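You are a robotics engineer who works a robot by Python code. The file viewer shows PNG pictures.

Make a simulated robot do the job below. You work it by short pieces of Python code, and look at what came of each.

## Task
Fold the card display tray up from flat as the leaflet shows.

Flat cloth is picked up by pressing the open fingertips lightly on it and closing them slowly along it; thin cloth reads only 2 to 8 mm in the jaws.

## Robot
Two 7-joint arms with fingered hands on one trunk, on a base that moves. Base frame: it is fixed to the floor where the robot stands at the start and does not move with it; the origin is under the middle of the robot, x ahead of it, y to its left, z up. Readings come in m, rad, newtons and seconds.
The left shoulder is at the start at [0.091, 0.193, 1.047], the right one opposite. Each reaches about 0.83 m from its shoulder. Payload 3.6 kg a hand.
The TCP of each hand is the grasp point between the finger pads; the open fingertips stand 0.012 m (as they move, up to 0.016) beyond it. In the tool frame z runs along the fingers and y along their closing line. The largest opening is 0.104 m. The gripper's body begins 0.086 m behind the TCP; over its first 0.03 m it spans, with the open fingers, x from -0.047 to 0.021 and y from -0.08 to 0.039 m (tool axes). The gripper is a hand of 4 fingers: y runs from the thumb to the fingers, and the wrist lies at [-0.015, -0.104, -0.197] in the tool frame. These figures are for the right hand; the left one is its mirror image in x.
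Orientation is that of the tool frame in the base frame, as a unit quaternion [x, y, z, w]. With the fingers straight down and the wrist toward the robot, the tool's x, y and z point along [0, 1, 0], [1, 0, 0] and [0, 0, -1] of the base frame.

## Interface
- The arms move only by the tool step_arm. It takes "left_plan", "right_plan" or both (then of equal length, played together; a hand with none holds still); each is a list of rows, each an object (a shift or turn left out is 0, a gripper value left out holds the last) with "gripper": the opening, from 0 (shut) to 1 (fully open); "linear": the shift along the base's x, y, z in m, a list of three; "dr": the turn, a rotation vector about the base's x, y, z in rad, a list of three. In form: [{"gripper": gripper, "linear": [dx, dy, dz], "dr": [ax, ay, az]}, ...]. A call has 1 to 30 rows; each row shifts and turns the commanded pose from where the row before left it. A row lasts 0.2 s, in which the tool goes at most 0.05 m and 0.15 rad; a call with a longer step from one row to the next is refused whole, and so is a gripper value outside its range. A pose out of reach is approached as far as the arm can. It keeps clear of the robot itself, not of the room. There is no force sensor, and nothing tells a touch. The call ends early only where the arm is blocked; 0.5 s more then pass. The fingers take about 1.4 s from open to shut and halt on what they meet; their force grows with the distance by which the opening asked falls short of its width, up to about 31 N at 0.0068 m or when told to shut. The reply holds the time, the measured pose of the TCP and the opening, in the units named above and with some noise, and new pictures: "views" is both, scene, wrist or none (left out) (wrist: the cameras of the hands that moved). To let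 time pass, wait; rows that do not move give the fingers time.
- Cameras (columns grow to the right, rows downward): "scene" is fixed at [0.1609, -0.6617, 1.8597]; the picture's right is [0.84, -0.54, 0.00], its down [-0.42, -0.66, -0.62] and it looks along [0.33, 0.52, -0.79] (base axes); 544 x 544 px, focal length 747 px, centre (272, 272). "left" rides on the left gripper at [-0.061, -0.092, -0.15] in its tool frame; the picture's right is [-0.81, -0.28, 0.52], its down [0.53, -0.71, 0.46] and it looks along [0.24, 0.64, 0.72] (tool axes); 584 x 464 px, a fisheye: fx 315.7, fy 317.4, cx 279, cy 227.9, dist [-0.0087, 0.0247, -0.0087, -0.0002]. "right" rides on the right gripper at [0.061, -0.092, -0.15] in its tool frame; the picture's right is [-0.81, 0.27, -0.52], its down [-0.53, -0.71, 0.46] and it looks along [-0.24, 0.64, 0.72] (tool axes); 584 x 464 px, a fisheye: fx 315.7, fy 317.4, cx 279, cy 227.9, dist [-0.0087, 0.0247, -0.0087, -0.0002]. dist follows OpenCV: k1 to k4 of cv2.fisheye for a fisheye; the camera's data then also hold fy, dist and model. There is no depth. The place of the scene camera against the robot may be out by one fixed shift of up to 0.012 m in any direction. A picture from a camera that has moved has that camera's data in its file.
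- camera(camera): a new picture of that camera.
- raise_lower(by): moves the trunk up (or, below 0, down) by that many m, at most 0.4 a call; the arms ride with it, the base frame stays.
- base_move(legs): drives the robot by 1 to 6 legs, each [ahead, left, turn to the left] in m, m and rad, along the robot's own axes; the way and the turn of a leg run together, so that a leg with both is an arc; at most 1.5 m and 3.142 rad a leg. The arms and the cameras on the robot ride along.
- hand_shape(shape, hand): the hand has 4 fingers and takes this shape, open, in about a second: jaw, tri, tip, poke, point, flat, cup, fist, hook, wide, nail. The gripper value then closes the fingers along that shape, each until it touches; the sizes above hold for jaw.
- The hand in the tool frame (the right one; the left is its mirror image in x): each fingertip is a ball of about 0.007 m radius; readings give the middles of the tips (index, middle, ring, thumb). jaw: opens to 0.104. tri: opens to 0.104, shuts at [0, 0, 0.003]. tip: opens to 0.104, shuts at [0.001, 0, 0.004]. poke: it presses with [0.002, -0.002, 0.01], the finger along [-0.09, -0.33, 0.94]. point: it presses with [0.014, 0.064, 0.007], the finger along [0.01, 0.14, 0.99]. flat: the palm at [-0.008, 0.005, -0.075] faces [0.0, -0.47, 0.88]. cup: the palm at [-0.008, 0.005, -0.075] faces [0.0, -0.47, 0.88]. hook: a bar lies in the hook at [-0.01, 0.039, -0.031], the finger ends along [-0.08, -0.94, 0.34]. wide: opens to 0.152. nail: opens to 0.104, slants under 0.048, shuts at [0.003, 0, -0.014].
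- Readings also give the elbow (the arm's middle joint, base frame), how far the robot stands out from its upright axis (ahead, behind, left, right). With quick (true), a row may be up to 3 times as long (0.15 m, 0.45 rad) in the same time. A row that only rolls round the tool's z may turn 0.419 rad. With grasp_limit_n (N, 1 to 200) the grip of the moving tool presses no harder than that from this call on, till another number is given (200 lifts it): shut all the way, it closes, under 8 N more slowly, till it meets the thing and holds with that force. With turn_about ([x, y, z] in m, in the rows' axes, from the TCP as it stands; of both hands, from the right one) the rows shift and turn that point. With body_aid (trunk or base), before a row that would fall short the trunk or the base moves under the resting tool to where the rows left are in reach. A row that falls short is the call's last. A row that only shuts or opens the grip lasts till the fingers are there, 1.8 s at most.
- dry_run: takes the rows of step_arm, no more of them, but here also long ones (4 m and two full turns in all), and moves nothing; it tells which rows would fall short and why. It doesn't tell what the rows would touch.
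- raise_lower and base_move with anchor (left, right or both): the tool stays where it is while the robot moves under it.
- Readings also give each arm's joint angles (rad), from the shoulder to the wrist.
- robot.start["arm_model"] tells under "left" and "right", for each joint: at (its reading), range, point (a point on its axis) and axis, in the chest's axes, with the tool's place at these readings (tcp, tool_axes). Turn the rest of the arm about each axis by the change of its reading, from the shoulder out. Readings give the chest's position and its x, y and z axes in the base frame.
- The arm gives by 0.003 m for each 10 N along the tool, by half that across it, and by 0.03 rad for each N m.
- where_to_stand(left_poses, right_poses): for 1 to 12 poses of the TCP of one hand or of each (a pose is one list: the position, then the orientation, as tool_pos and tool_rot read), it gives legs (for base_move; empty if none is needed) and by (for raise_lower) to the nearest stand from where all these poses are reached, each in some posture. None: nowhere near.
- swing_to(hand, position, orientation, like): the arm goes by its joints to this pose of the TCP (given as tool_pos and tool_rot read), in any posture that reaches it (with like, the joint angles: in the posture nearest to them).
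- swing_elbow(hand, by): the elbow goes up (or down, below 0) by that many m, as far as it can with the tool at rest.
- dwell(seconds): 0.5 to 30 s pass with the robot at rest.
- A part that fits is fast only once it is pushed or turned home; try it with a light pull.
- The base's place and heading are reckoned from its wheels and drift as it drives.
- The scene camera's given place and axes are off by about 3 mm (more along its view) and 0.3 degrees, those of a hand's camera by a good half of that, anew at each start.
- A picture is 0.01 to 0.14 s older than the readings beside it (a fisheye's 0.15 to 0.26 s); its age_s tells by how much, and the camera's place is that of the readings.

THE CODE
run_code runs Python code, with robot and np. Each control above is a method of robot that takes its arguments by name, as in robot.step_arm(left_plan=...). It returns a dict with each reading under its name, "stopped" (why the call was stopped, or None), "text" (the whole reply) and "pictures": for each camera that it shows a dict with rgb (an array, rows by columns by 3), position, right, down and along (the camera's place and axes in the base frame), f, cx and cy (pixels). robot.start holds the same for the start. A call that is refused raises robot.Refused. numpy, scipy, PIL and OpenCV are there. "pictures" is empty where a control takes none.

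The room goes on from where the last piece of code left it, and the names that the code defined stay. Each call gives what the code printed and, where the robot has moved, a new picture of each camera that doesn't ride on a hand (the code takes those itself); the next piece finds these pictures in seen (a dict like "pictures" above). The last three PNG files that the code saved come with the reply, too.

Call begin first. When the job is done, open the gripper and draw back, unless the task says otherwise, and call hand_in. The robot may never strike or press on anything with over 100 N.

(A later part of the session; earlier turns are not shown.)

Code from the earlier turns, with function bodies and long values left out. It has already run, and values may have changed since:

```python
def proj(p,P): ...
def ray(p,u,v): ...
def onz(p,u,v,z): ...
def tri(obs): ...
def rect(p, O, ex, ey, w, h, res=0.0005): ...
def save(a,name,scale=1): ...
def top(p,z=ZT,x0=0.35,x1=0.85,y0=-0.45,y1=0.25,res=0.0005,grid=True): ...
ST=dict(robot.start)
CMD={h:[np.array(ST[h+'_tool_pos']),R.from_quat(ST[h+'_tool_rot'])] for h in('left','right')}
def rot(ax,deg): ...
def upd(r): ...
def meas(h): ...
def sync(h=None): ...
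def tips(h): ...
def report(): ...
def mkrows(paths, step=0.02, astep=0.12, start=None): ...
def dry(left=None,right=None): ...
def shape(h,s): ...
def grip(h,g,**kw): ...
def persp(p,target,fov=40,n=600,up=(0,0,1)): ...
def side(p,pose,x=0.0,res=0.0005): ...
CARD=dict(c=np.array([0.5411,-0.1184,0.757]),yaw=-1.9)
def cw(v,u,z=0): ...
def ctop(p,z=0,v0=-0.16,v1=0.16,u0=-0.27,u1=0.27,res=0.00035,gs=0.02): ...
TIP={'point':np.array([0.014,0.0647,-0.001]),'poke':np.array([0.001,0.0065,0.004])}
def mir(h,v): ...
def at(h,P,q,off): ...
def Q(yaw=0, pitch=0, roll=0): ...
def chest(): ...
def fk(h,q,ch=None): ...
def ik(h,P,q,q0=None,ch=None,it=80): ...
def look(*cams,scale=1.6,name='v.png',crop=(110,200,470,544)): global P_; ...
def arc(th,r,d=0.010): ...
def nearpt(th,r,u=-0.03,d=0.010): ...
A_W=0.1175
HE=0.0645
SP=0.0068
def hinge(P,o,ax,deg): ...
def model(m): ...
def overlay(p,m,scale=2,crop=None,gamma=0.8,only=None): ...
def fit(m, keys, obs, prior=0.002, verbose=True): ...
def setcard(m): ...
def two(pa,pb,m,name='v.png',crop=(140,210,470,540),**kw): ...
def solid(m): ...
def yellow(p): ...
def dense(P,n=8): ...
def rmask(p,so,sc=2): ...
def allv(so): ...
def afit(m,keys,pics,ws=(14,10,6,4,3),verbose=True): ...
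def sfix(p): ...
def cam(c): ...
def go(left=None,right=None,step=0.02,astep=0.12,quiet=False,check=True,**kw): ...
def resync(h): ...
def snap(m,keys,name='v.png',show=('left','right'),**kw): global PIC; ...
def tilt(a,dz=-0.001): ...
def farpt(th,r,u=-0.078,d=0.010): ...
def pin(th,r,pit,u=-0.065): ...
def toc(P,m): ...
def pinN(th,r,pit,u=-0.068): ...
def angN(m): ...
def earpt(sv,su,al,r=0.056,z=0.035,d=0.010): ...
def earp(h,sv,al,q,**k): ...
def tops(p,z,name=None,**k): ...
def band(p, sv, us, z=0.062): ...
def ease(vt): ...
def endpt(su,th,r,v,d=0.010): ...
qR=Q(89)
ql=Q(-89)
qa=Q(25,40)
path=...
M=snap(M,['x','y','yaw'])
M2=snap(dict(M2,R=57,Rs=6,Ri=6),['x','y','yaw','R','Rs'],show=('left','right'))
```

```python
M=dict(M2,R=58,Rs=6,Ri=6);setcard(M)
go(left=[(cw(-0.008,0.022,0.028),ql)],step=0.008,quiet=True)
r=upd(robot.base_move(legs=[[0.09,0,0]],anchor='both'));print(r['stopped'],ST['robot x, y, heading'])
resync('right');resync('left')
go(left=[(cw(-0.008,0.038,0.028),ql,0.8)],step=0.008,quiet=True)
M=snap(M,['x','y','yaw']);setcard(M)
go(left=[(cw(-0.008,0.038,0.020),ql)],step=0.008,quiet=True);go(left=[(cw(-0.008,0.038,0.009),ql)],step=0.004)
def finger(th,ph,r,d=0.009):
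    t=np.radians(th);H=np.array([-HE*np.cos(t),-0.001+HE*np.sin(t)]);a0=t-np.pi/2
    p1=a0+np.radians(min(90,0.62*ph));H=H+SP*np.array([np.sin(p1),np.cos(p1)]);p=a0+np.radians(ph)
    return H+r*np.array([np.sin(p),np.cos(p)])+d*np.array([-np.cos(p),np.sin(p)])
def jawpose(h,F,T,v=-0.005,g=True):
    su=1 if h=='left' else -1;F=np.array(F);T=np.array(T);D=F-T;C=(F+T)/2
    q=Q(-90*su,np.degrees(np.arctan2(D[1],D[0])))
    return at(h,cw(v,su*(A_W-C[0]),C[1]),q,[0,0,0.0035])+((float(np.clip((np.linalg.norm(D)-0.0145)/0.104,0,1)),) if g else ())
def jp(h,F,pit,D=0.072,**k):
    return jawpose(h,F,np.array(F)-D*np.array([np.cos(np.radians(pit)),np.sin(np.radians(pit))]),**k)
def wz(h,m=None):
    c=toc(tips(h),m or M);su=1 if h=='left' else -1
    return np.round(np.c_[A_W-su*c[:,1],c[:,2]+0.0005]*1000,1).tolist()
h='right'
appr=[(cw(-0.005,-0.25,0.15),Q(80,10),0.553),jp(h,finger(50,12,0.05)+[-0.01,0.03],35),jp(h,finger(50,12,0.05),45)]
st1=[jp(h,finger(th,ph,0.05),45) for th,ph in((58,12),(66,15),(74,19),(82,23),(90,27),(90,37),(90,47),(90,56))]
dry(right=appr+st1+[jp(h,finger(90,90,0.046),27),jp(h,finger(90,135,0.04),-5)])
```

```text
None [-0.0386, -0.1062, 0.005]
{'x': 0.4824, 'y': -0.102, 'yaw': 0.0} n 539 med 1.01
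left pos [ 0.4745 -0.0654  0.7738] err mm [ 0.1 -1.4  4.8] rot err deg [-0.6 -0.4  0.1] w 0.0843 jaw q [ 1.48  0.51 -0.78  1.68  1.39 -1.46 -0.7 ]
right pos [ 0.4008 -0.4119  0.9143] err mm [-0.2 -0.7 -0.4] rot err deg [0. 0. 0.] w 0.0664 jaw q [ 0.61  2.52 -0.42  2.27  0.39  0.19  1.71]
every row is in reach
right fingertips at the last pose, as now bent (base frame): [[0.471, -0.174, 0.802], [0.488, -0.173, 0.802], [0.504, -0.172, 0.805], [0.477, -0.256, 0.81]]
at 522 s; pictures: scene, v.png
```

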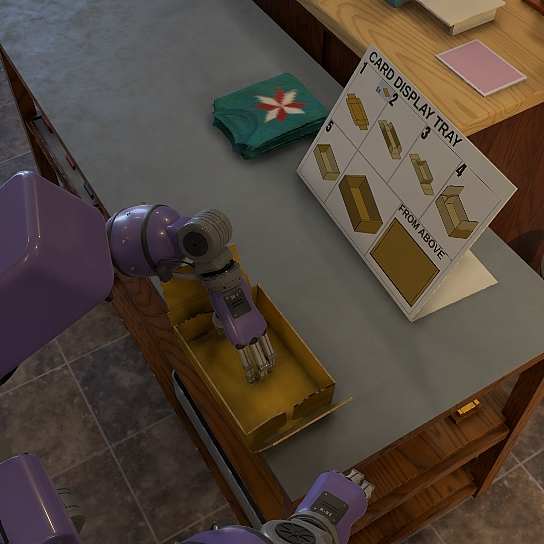

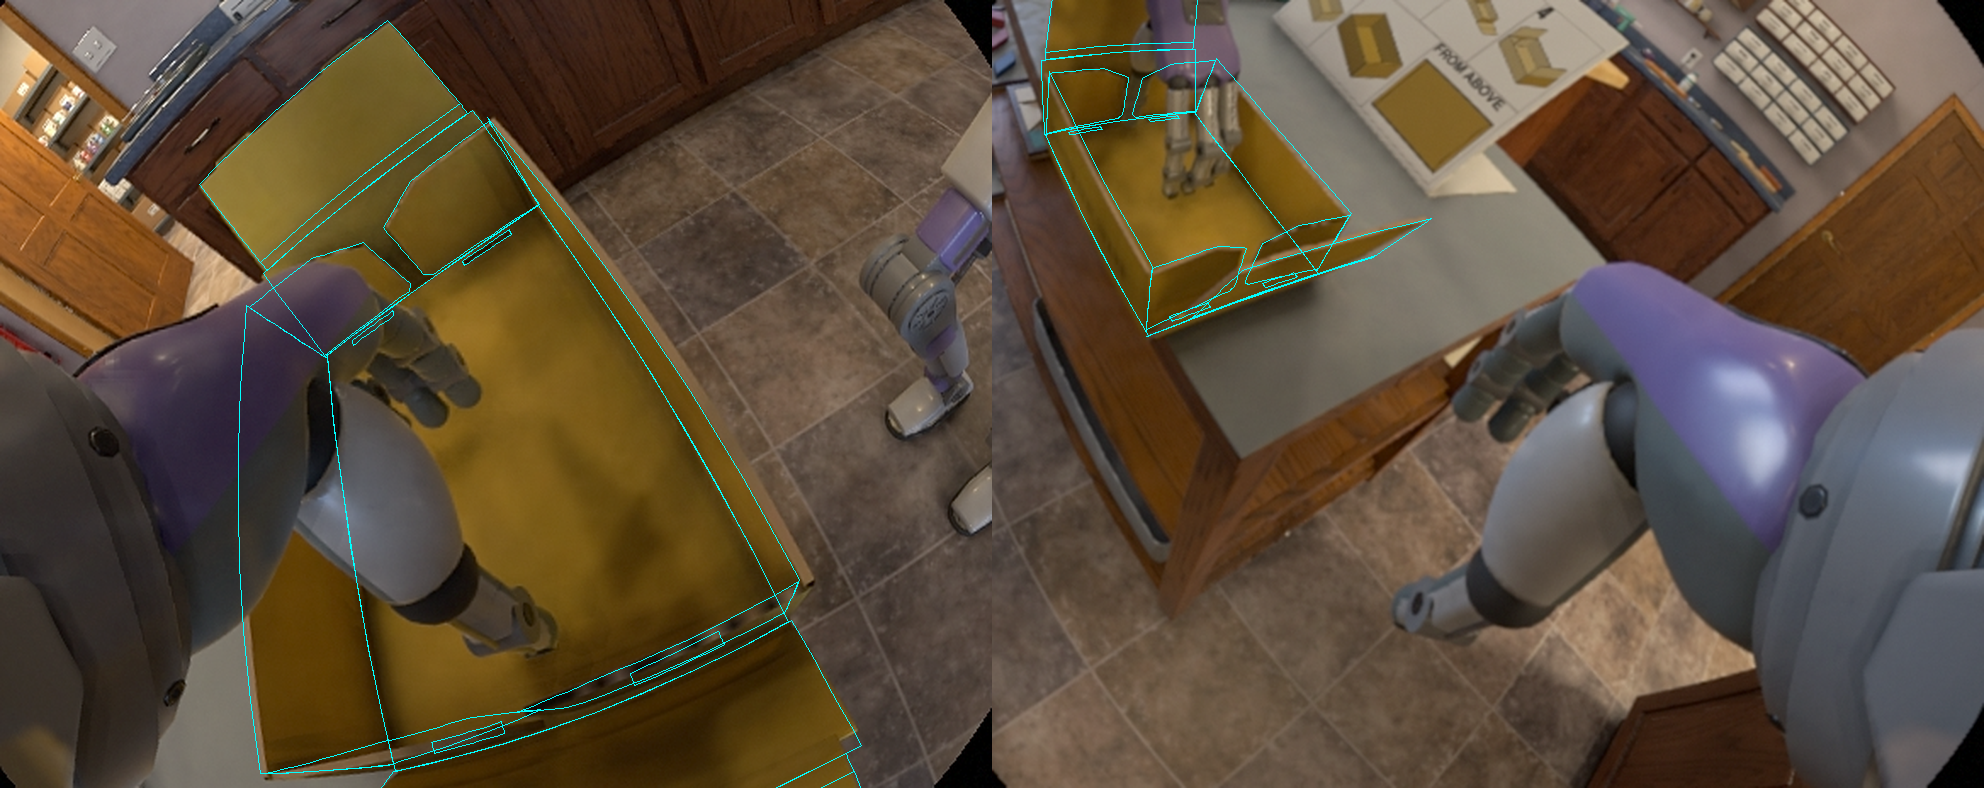

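```python
print(ST['right_elbow'])
r=upd(robot.swing_elbow(hand='right',by=-0.25));print(r['stopped'],ST['right_elbow']);report()
dry(right=appr+st1+[jp(h,finger(90,90,0.046),27),jp(h,finger(90,135,0.04),-5)])
```

```text
[0.0779, -0.4919, 1.2923]
None [0.0503, -0.549, 1.2363]
left pos [ 0.4741 -0.0652  0.774 ] err mm [-0.3 -1.2  5. ] rot err deg [-0.8 -0.5  0.2] w 0.0808 jaw q [ 1.47  0.52 -0.77  1.68  1.39 -1.45 -0.7 ]
right pos [ 0.4009 -0.4119  0.9145] err mm [-0.1 -0.7 -0.2] rot err deg [0. 0. 0.] w 0.0664 jaw q [ 0.76  2.25 -0.36  2.27 -1.    0.3   3.  ]
every row is in reach
right fingertips at the last pose, as now bent (base frame): [[0.471, -0.174, 0.802], [0.488, -0.173, 0.802], [0.504, -0.172, 0.805], [0.477, -0.256, 0.81]]
at 524 s; pictures: scene
```

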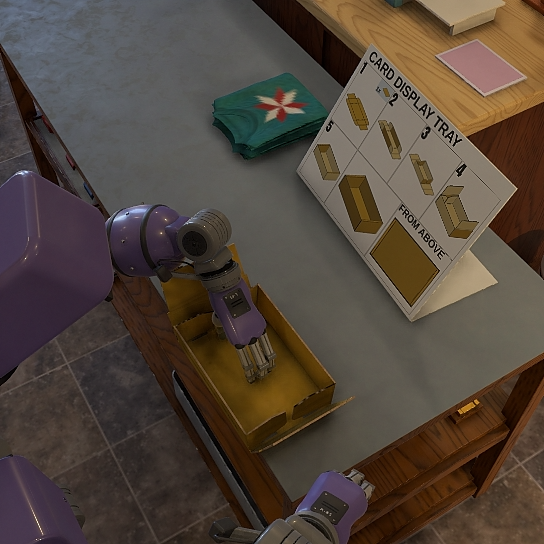

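```python
resync('right')
go(right=[(CMD['right'][0]+[0.03,-0.07,0.05],Q(45,10))],step=0.02)
tq=Q(70,15);tp=np.array([0.44,-0.46,0.96])
x,e,pts=ik('right',tp,tq,q0=[1.7,1.1,-1.1,1.6,1.9,-1.0,-0.9]);print(np.round(x,2),e,pts[3])
r=upd(robot.swing_to(hand='right',position=tp.tolist(),orientation=tq.as_quat().tolist(),like=x.tolist()));print(r['stopped'])
CMD['right']=[tp,tq];report();print(ST['right_elbow'])
dry(right=appr+st1+[jp(h,finger(90,90,0.046),27),jp(h,finger(90,135,0.04),-5)])
```

```text
left pos [ 0.4748 -0.0635  0.7751] err mm [0.4 0.5 6.1] rot err deg [ 0.1 -0.2  0.2] w 0.0774 jaw q [ 1.48  0.51 -0.78  1.68  1.38 -1.46 -0.69]
right pos [ 0.4305 -0.4826  0.9653] err mm [-0.5 -1.4  0.6] rot err deg [ 0.4 -0.   0. ] w 0.0664 jaw q [ 0.94  1.83 -0.24  1.78 -0.75  0.97  2.34]
[ 1.82  1.41 -0.89  1.53  2.3  -1.44 -1.05] 3.7459846782680905e-06 [ 0.12588748 -0.60480491  1.03757147]
None
left pos [ 0.4736 -0.0656  0.7738] err mm [-0.8 -1.6  4.8] rot err deg [-0.3 -0.2  0.2] w 0.0782 jaw q [ 1.48  0.51 -0.78  1.68  1.39 -1.46 -0.69]
right pos [ 0.4396 -0.4589  0.9599] err mm [-0.4  1.1 -0.1] rot err deg [ 0.1 -0.  -0.1] w 0.067 jaw q [ 1.72  1.39 -0.76  1.54  2.27 -1.46 -1.03]
[0.1296, -0.6038, 1.0295]
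every row is in reach
right fingertips at the last pose, as now bent (base frame): [[0.471, -0.174, 0.802], [0.488, -0.173, 0.802], [0.504, -0.172, 0.805], [0.478, -0.256, 0.81]]
at 530 s; pictures: scene
```

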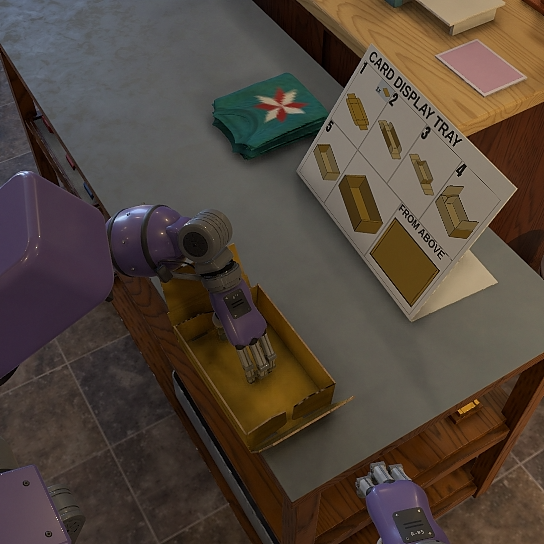

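```python
appr[0]=(cw(-0.005,-0.27,0.14),Q(85,25),0.553)
go(right=appr,step=0.018,quiet=True)
M=snap(M,['x','y','yaw'],'a.png');print(wz('right'))
go(right=st1,step=0.006)
M2=snap(dict(M,R=90,Rs=33,Ri=21),['x','y','yaw','Ri']);print(wz('right',M2))
```

```text
{'x': 0.483, 'y': -0.1005, 'yaw': 0.0} n 428 med 0.9
[[-77.2, 95.3], [-77.9, 94.8], [-80.4, 97.5], [-129.3, 45.0]]
left pos [ 0.4736 -0.0656  0.7738] err mm [-0.8 -1.6  4.8] rot err deg [-0.3 -0.2  0.1] w 0.0783 jaw q [ 1.48  0.51 -0.78  1.68  1.39 -1.46 -0.69]
right pos [ 0.4781 -0.2071  0.8417] err mm [0.6 0.  0.2] rot err deg [ 0.  -0.1 -0.2] w 0.0573 jaw q [ 1.39  0.84 -0.79  1.5   2.45 -1.15 -1.43]
{'x': 0.4831, 'y': -0.1024, 'yaw': 0.4, 'Ri': 30.8} n 368 med 1.02
[[41.7, 103.8], [41.0, 104.3], [38.3, 106.1], [-10.5, 53.5]]
at 539 s; pictures: scene, a.png, v.png
```

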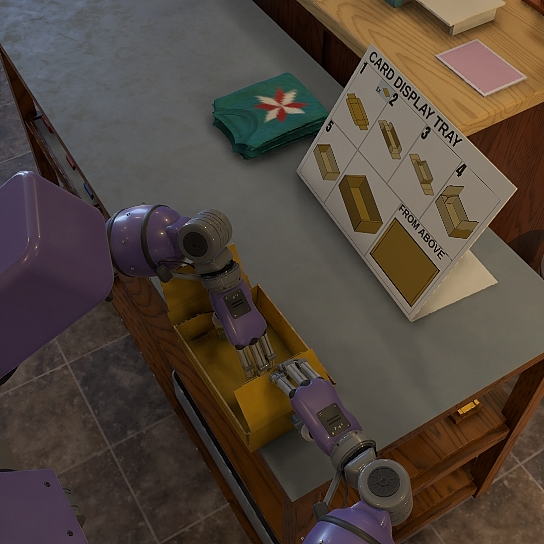

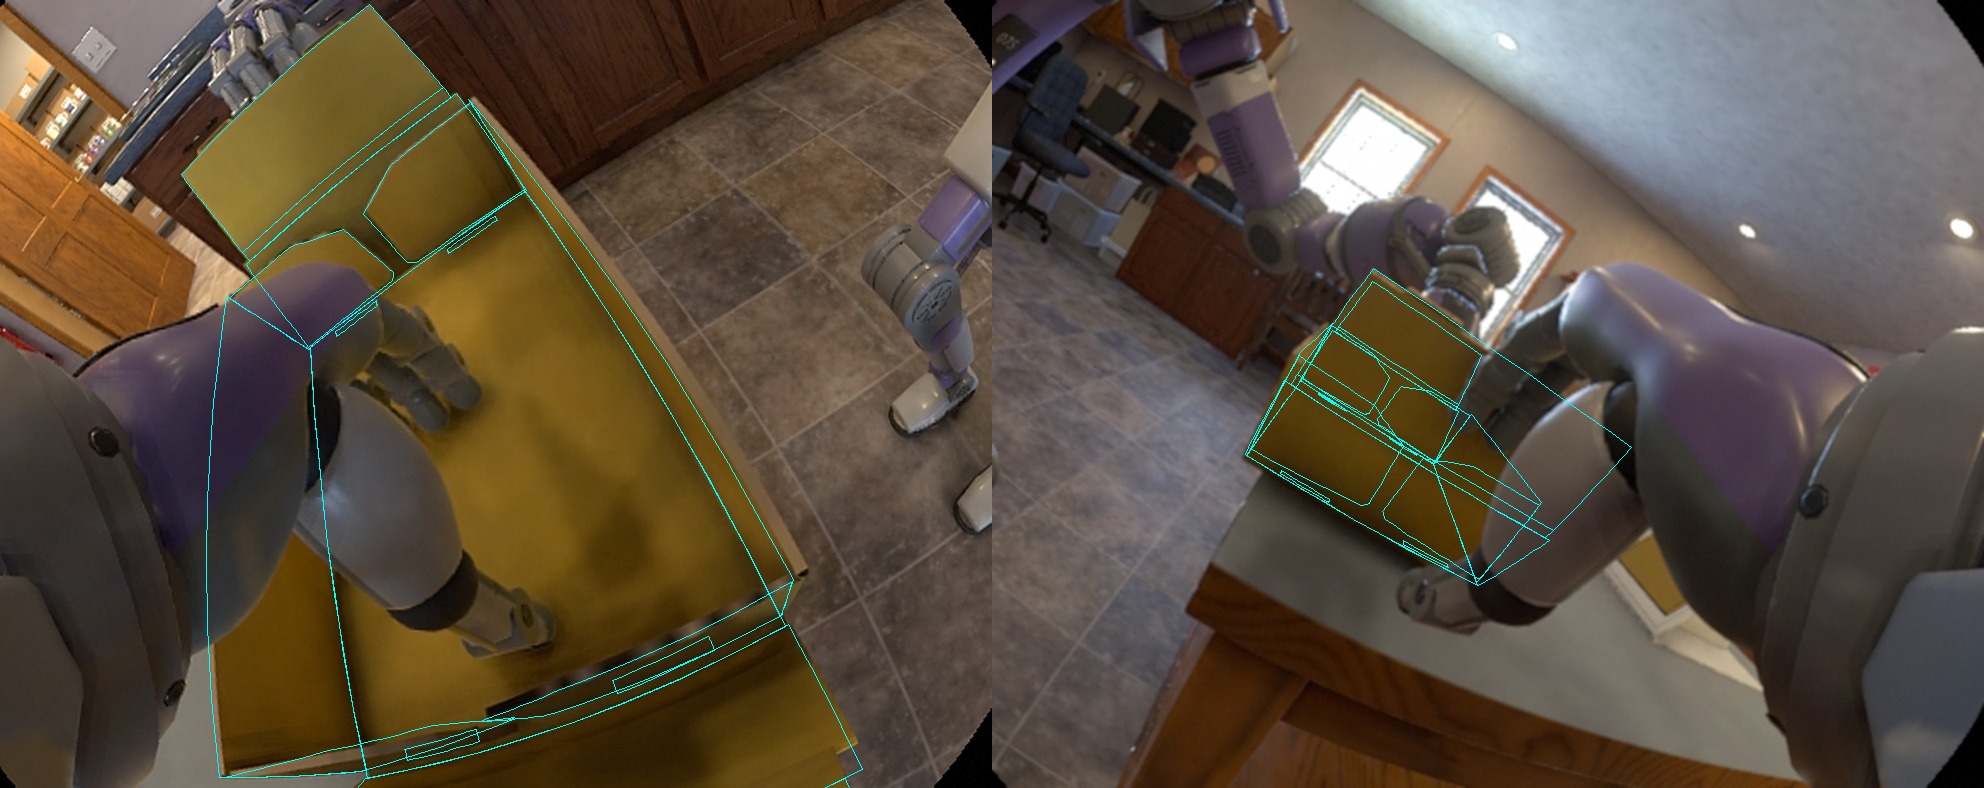

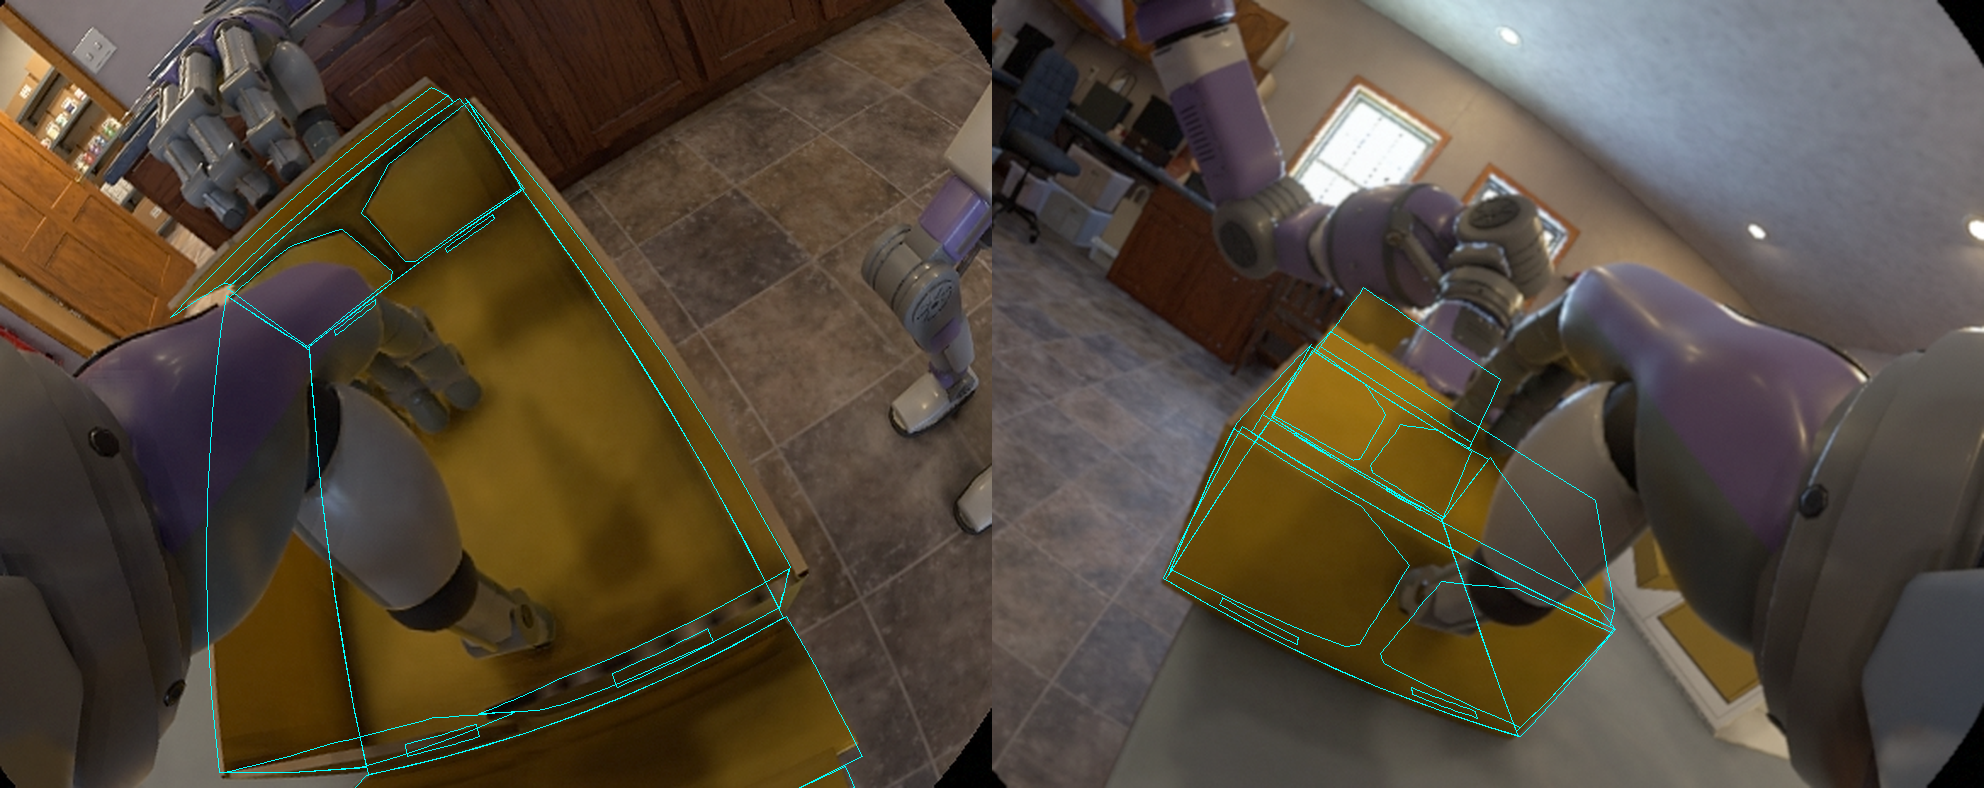

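```python
def jD(h,F,D,wt=-0.0095,up=False,**k):
    F=np.array(F);dz=np.sqrt(max(0,D*D-(F[0]-wt)**2));return jawpose(h,F,[wt,F[1]+(dz if up else -dz)],**k)
CARD['c'][:2]=[0.483,-0.1015]
st2=[jD(h,finger(90,ph,r),0.072,g=False) for ph,r in((65,0.049),(75,0.049),(85,0.049),(95,0.049),(103,0.049))]
go(right=st2,step=0.004,astep=0.05)
M2=snap(dict(M2,R=90,Rs=62,Ri=38),None);print(wz('right'))
def zoomend(su,m,name='z.png'):
    save(np.hstack([overlay(persp(PIC[c],cw(0,su*0.10,0.045),f,660),m,1,only=['R','Rs','Ri'] if su<0 else['L','Ls','Li']) for c,f in((('left' if su<0 else 'right'),48),('scene',11),(('right' if su<0 else 'left'),70))]),name)
zoomend(-1,None)
```

```text
left pos [ 0.4736 -0.0655  0.7738] err mm [-0.8 -1.5  4.8] rot err deg [-0.3 -0.2  0.1] w 0.0783 jaw q [ 1.48  0.51 -0.78  1.69  1.39 -1.46 -0.69]
right pos [ 0.4789 -0.198   0.8134] err mm [ 0.8 -0.7  1.1] rot err deg [ 0.3  0.  -0. ] w 0.0584 jaw q [ 1.58  0.86 -1.    1.6   2.14 -1.09 -1.16]
[[53.6, 66.5], [54.1, 65.8], [52.4, 67.9], [-11.5, 35.1]]
at 543 s; pictures: scene, v.png, z.png
```

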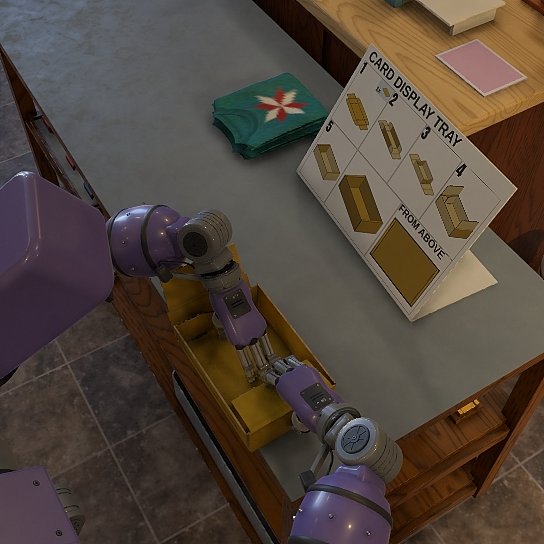

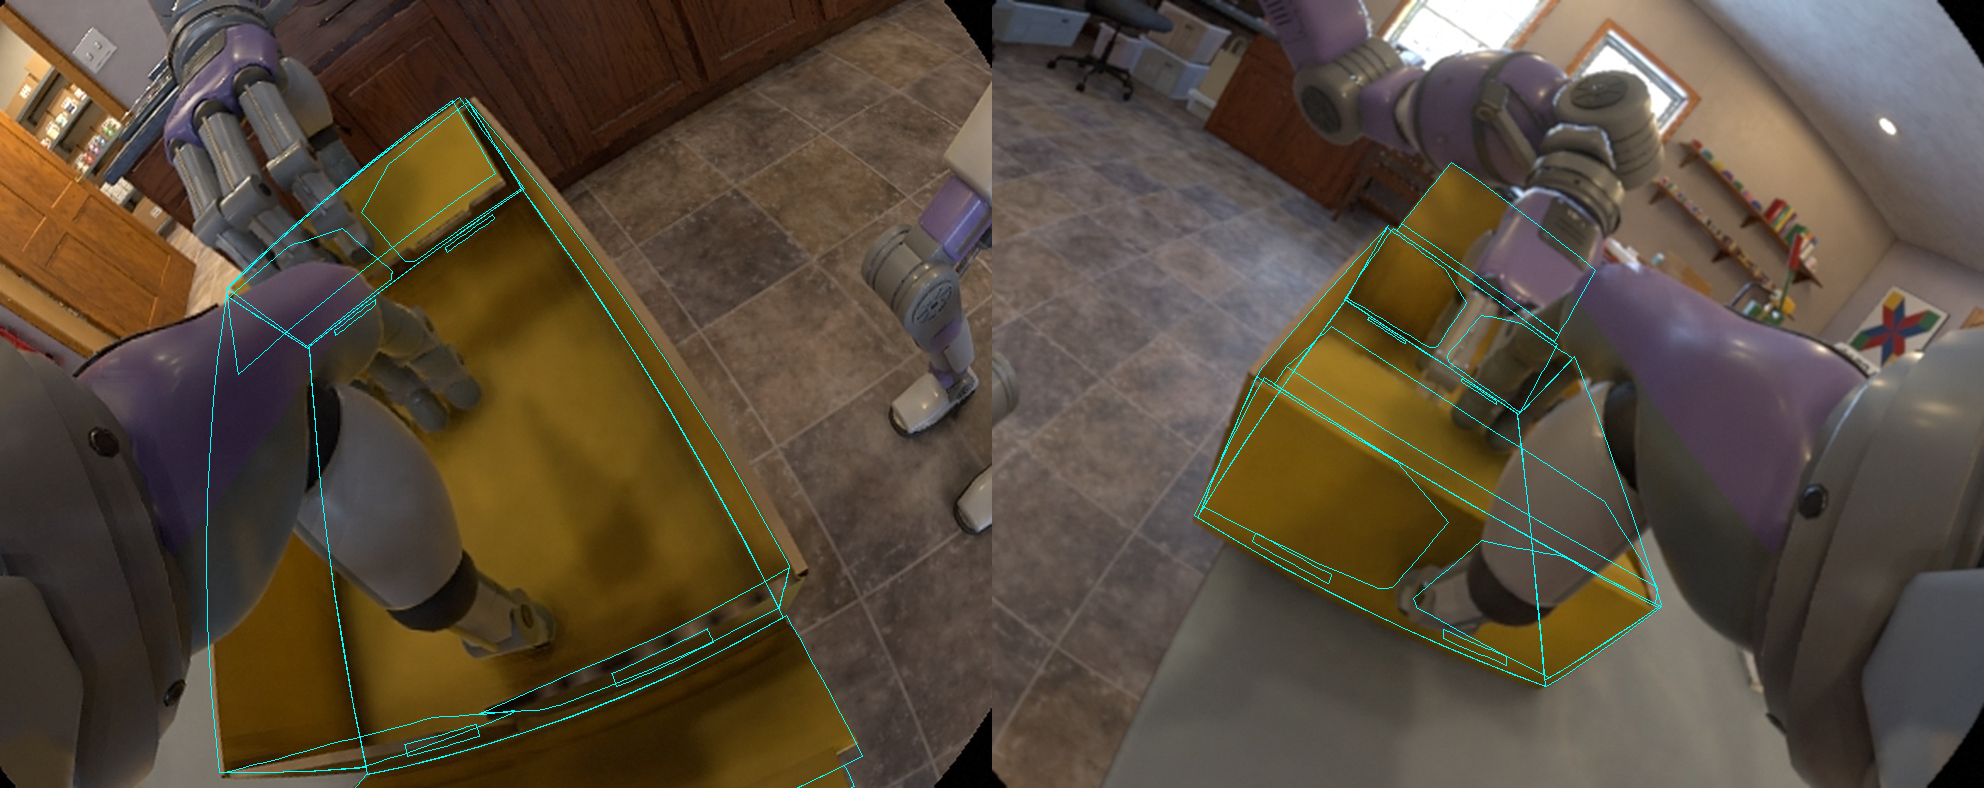

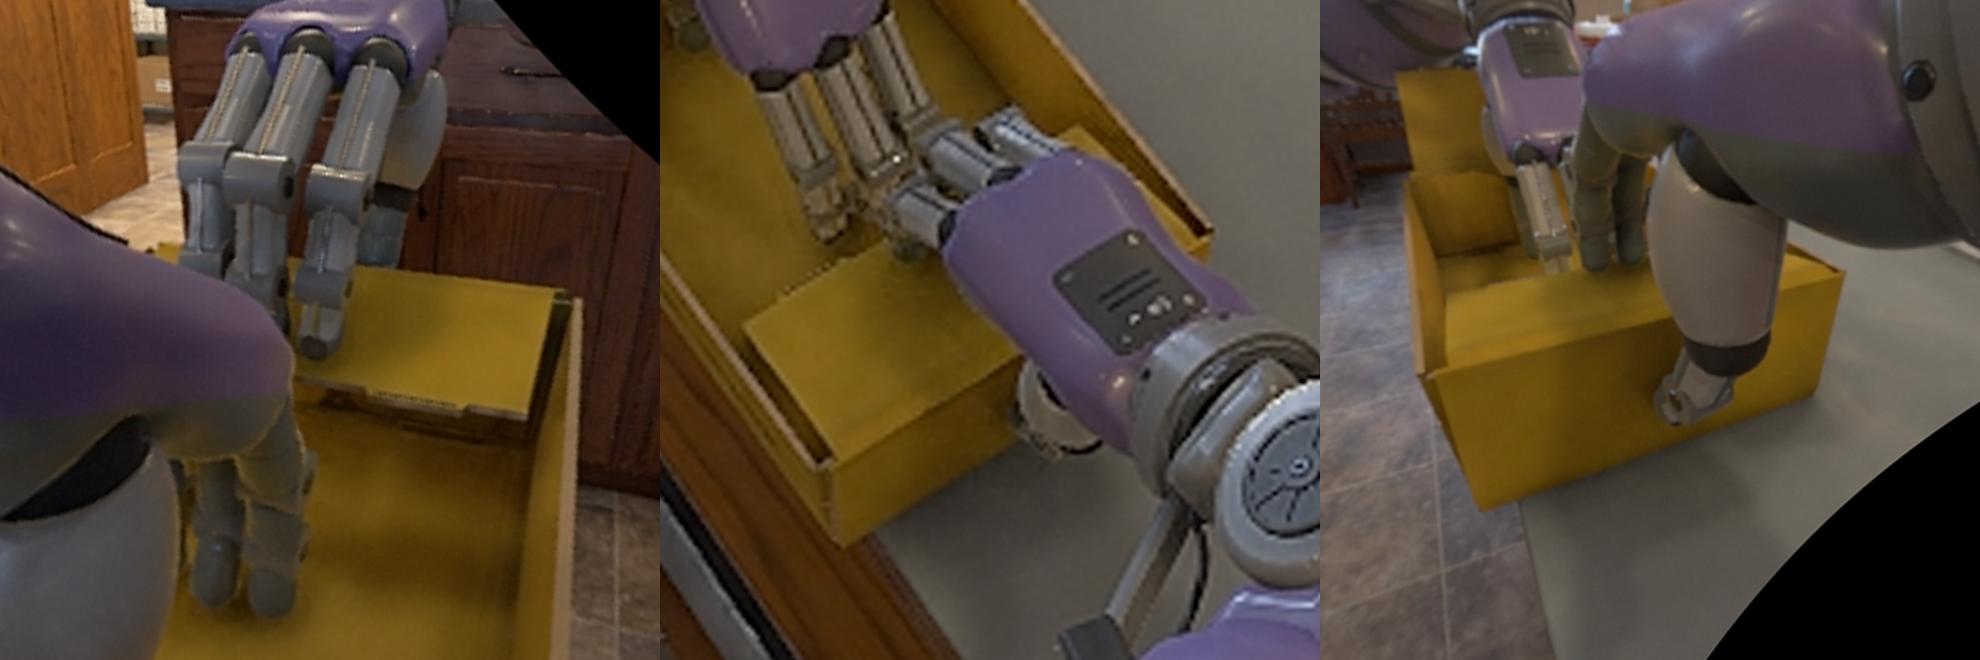

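```python
st3=[jawpose(h,finger(90,ph,r),[-0.009,zt]) for ph,r,zt in((115,0.047,0.036),(128,0.045,0.036),(140,0.043,0.035),(152,0.040,0.033))]
for w in st3:
    go(right=[w],step=0.003,astep=0.05,quiet=True);print(round(w[2],3),wz('right'),ST['right_grip_width'])
report()
M2=snap(dict(M2,R=90,Rs=88,Ri=62),None);zoomend(-1,None)
```

```text
0.48 [[50.1, 54.6], [50.5, 55.0], [47.0, 56.8], [-9.4, 38.5]] 0.0472
0.411 [[46.1, 43.1], [46.5, 43.5], [41.6, 46.9], [-9.5, 36.7]] 0.0398
0.345 [[35.4, 37.3], [36.5, 37.2], [36.8, 41.1], [-9.1, 36.3]] 0.0313
0.27 [[25.1, 34.1], [26.4, 34.5], [29.6, 38.0], [-5.7, 37.0]] 0.0263
left pos [ 0.4733 -0.065   0.7739] err mm [-1.1 -1.   4.9] rot err deg [-0.5 -0.2  0.1] w 0.0782 jaw q [ 1.47  0.51 -0.78  1.68  1.39 -1.45 -0.7 ]
right pos [ 0.4794 -0.209   0.7973] err mm [ 1.3 -2.3  1.1] rot err deg [-0.  -0.2 -0.3] w 0.0263 jaw q [ 1.83  0.78 -1.22  1.67  1.76 -1.22 -0.79]
at 547 s; pictures: scene, v.png, z.png
```

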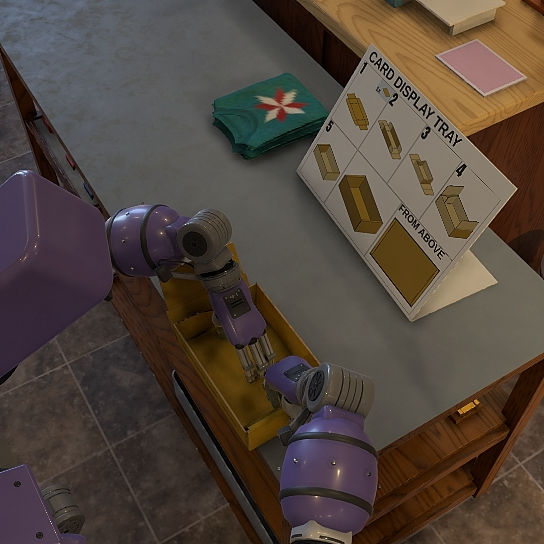

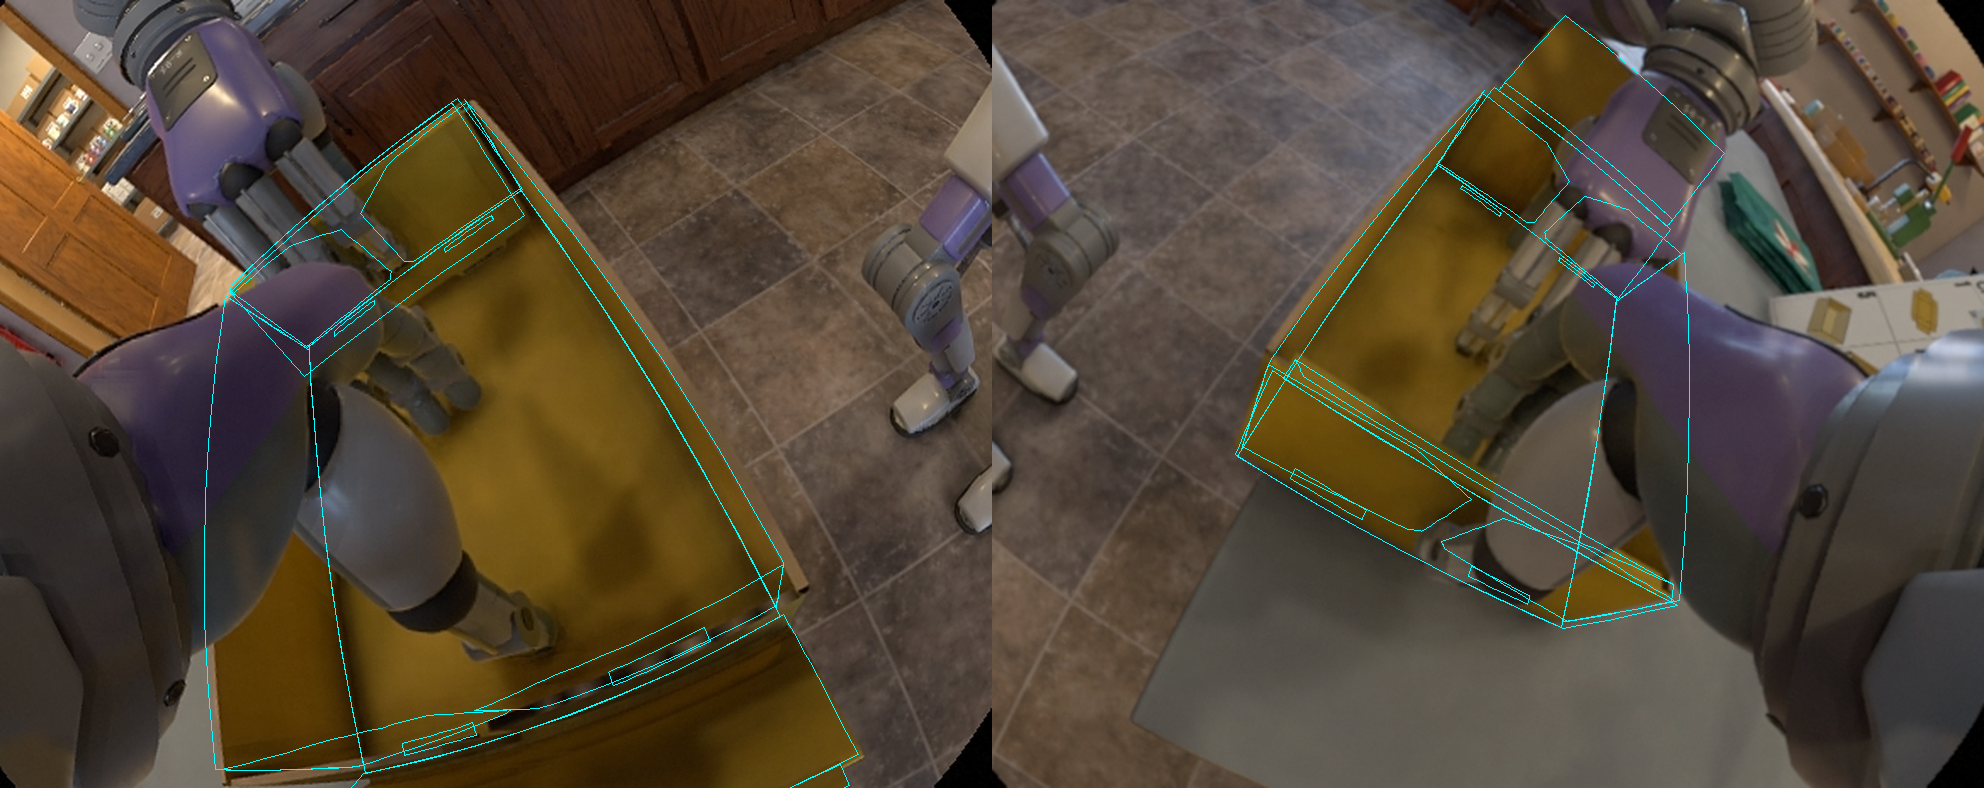

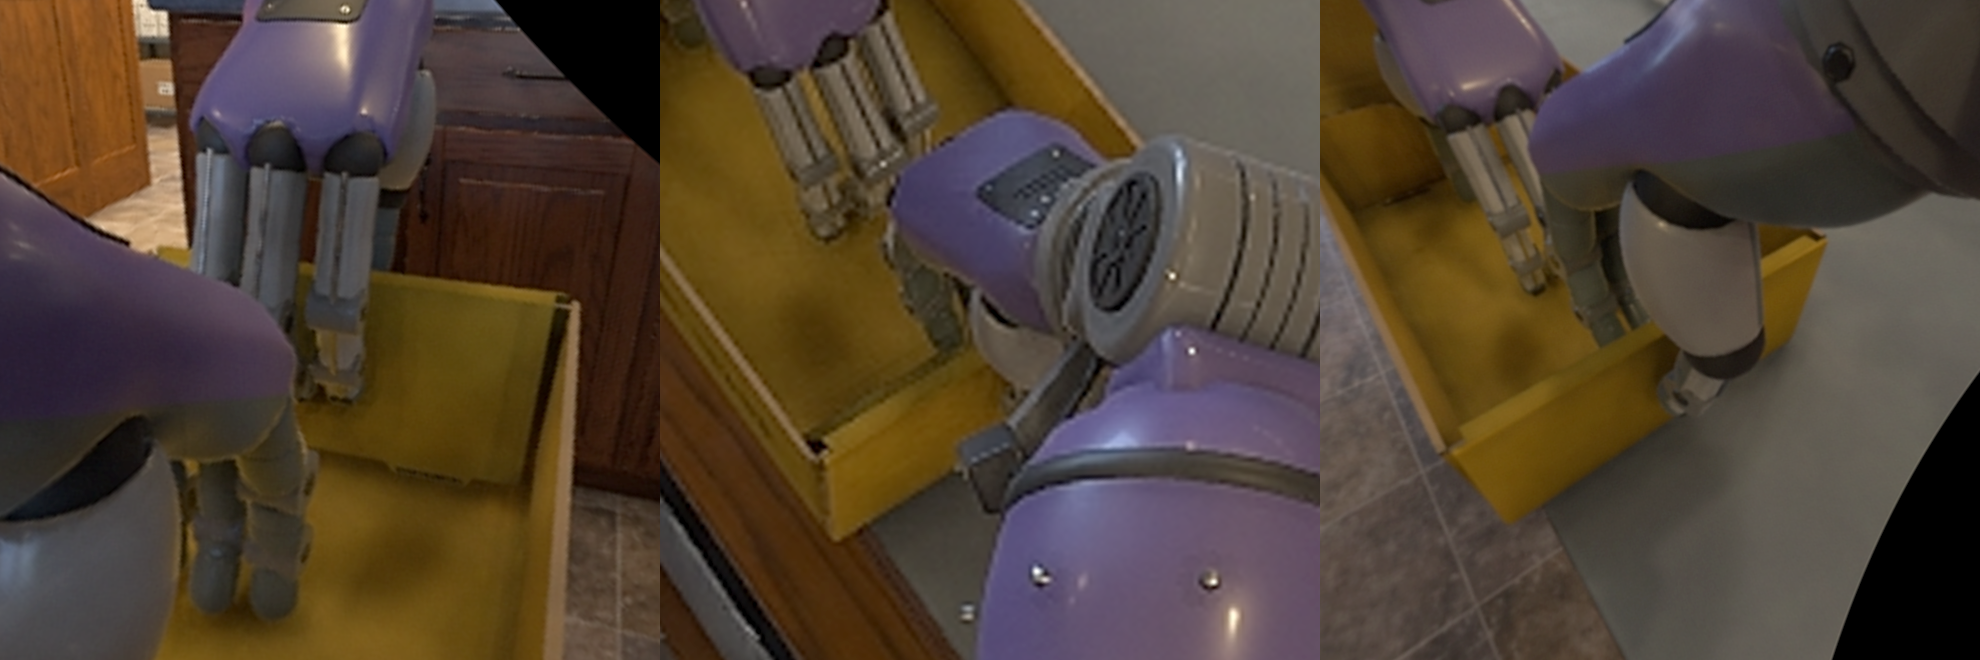

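```python
for F,T in(([0.025,0.030],[-0.0085,0.031]),([0.020,0.028],[-0.0085,0.029])):
    w=jawpose(h,F,T);go(right=[w],step=0.002,astep=0.05,quiet=True);upd(robot.dwell(seconds=0.5));print(round(w[2],3),wz('right'),ST['right_grip_width'])
snap(M2,None,'a.png');zoomend(-1,None,'z1.png')
w=jawpose(h,[0.0165,0.028],[-0.0085,0.028]);go(right=[w[:2]+(0.06,)],step=0.001,quiet=True);upd(robot.dwell(seconds=0.7));print(wz('right'),ST['right_grip_width'])
report()
snap(dict(M2,Rs=90,Ri=90),None);zoomend(-1,None)
```

```text
0.183 [[25.4, 31.2], [25.7, 32.2], [25.6, 35.5], [-6.5, 34.5]] 0.021
0.135 [[24.1, 30.3], [24.6, 32.5], [23.7, 35.5], [-5.9, 34.1]] 0.0182
[[11.3, 33.1], [12.9, 33.7], [13.9, 37.4], [-5.7, 34.1]] 0.01
left pos [ 0.4747 -0.0638  0.7743] err mm [0.3 0.2 5.3] rot err deg [-0.6 -0.4  0.2] w 0.0786 jaw q [ 1.47  0.51 -0.78  1.68  1.39 -1.45 -0.7 ]
right pos [ 0.482  -0.2145  0.7951] err mm [3.9 0.5 3.6] rot err deg [-0.1 -0.2 -0.4] w 0.01 jaw q [ 1.81  0.8  -1.21  1.66  1.78 -1.22 -0.82]
at 553 s; pictures: scene, z1.png, v.png, z.png
```

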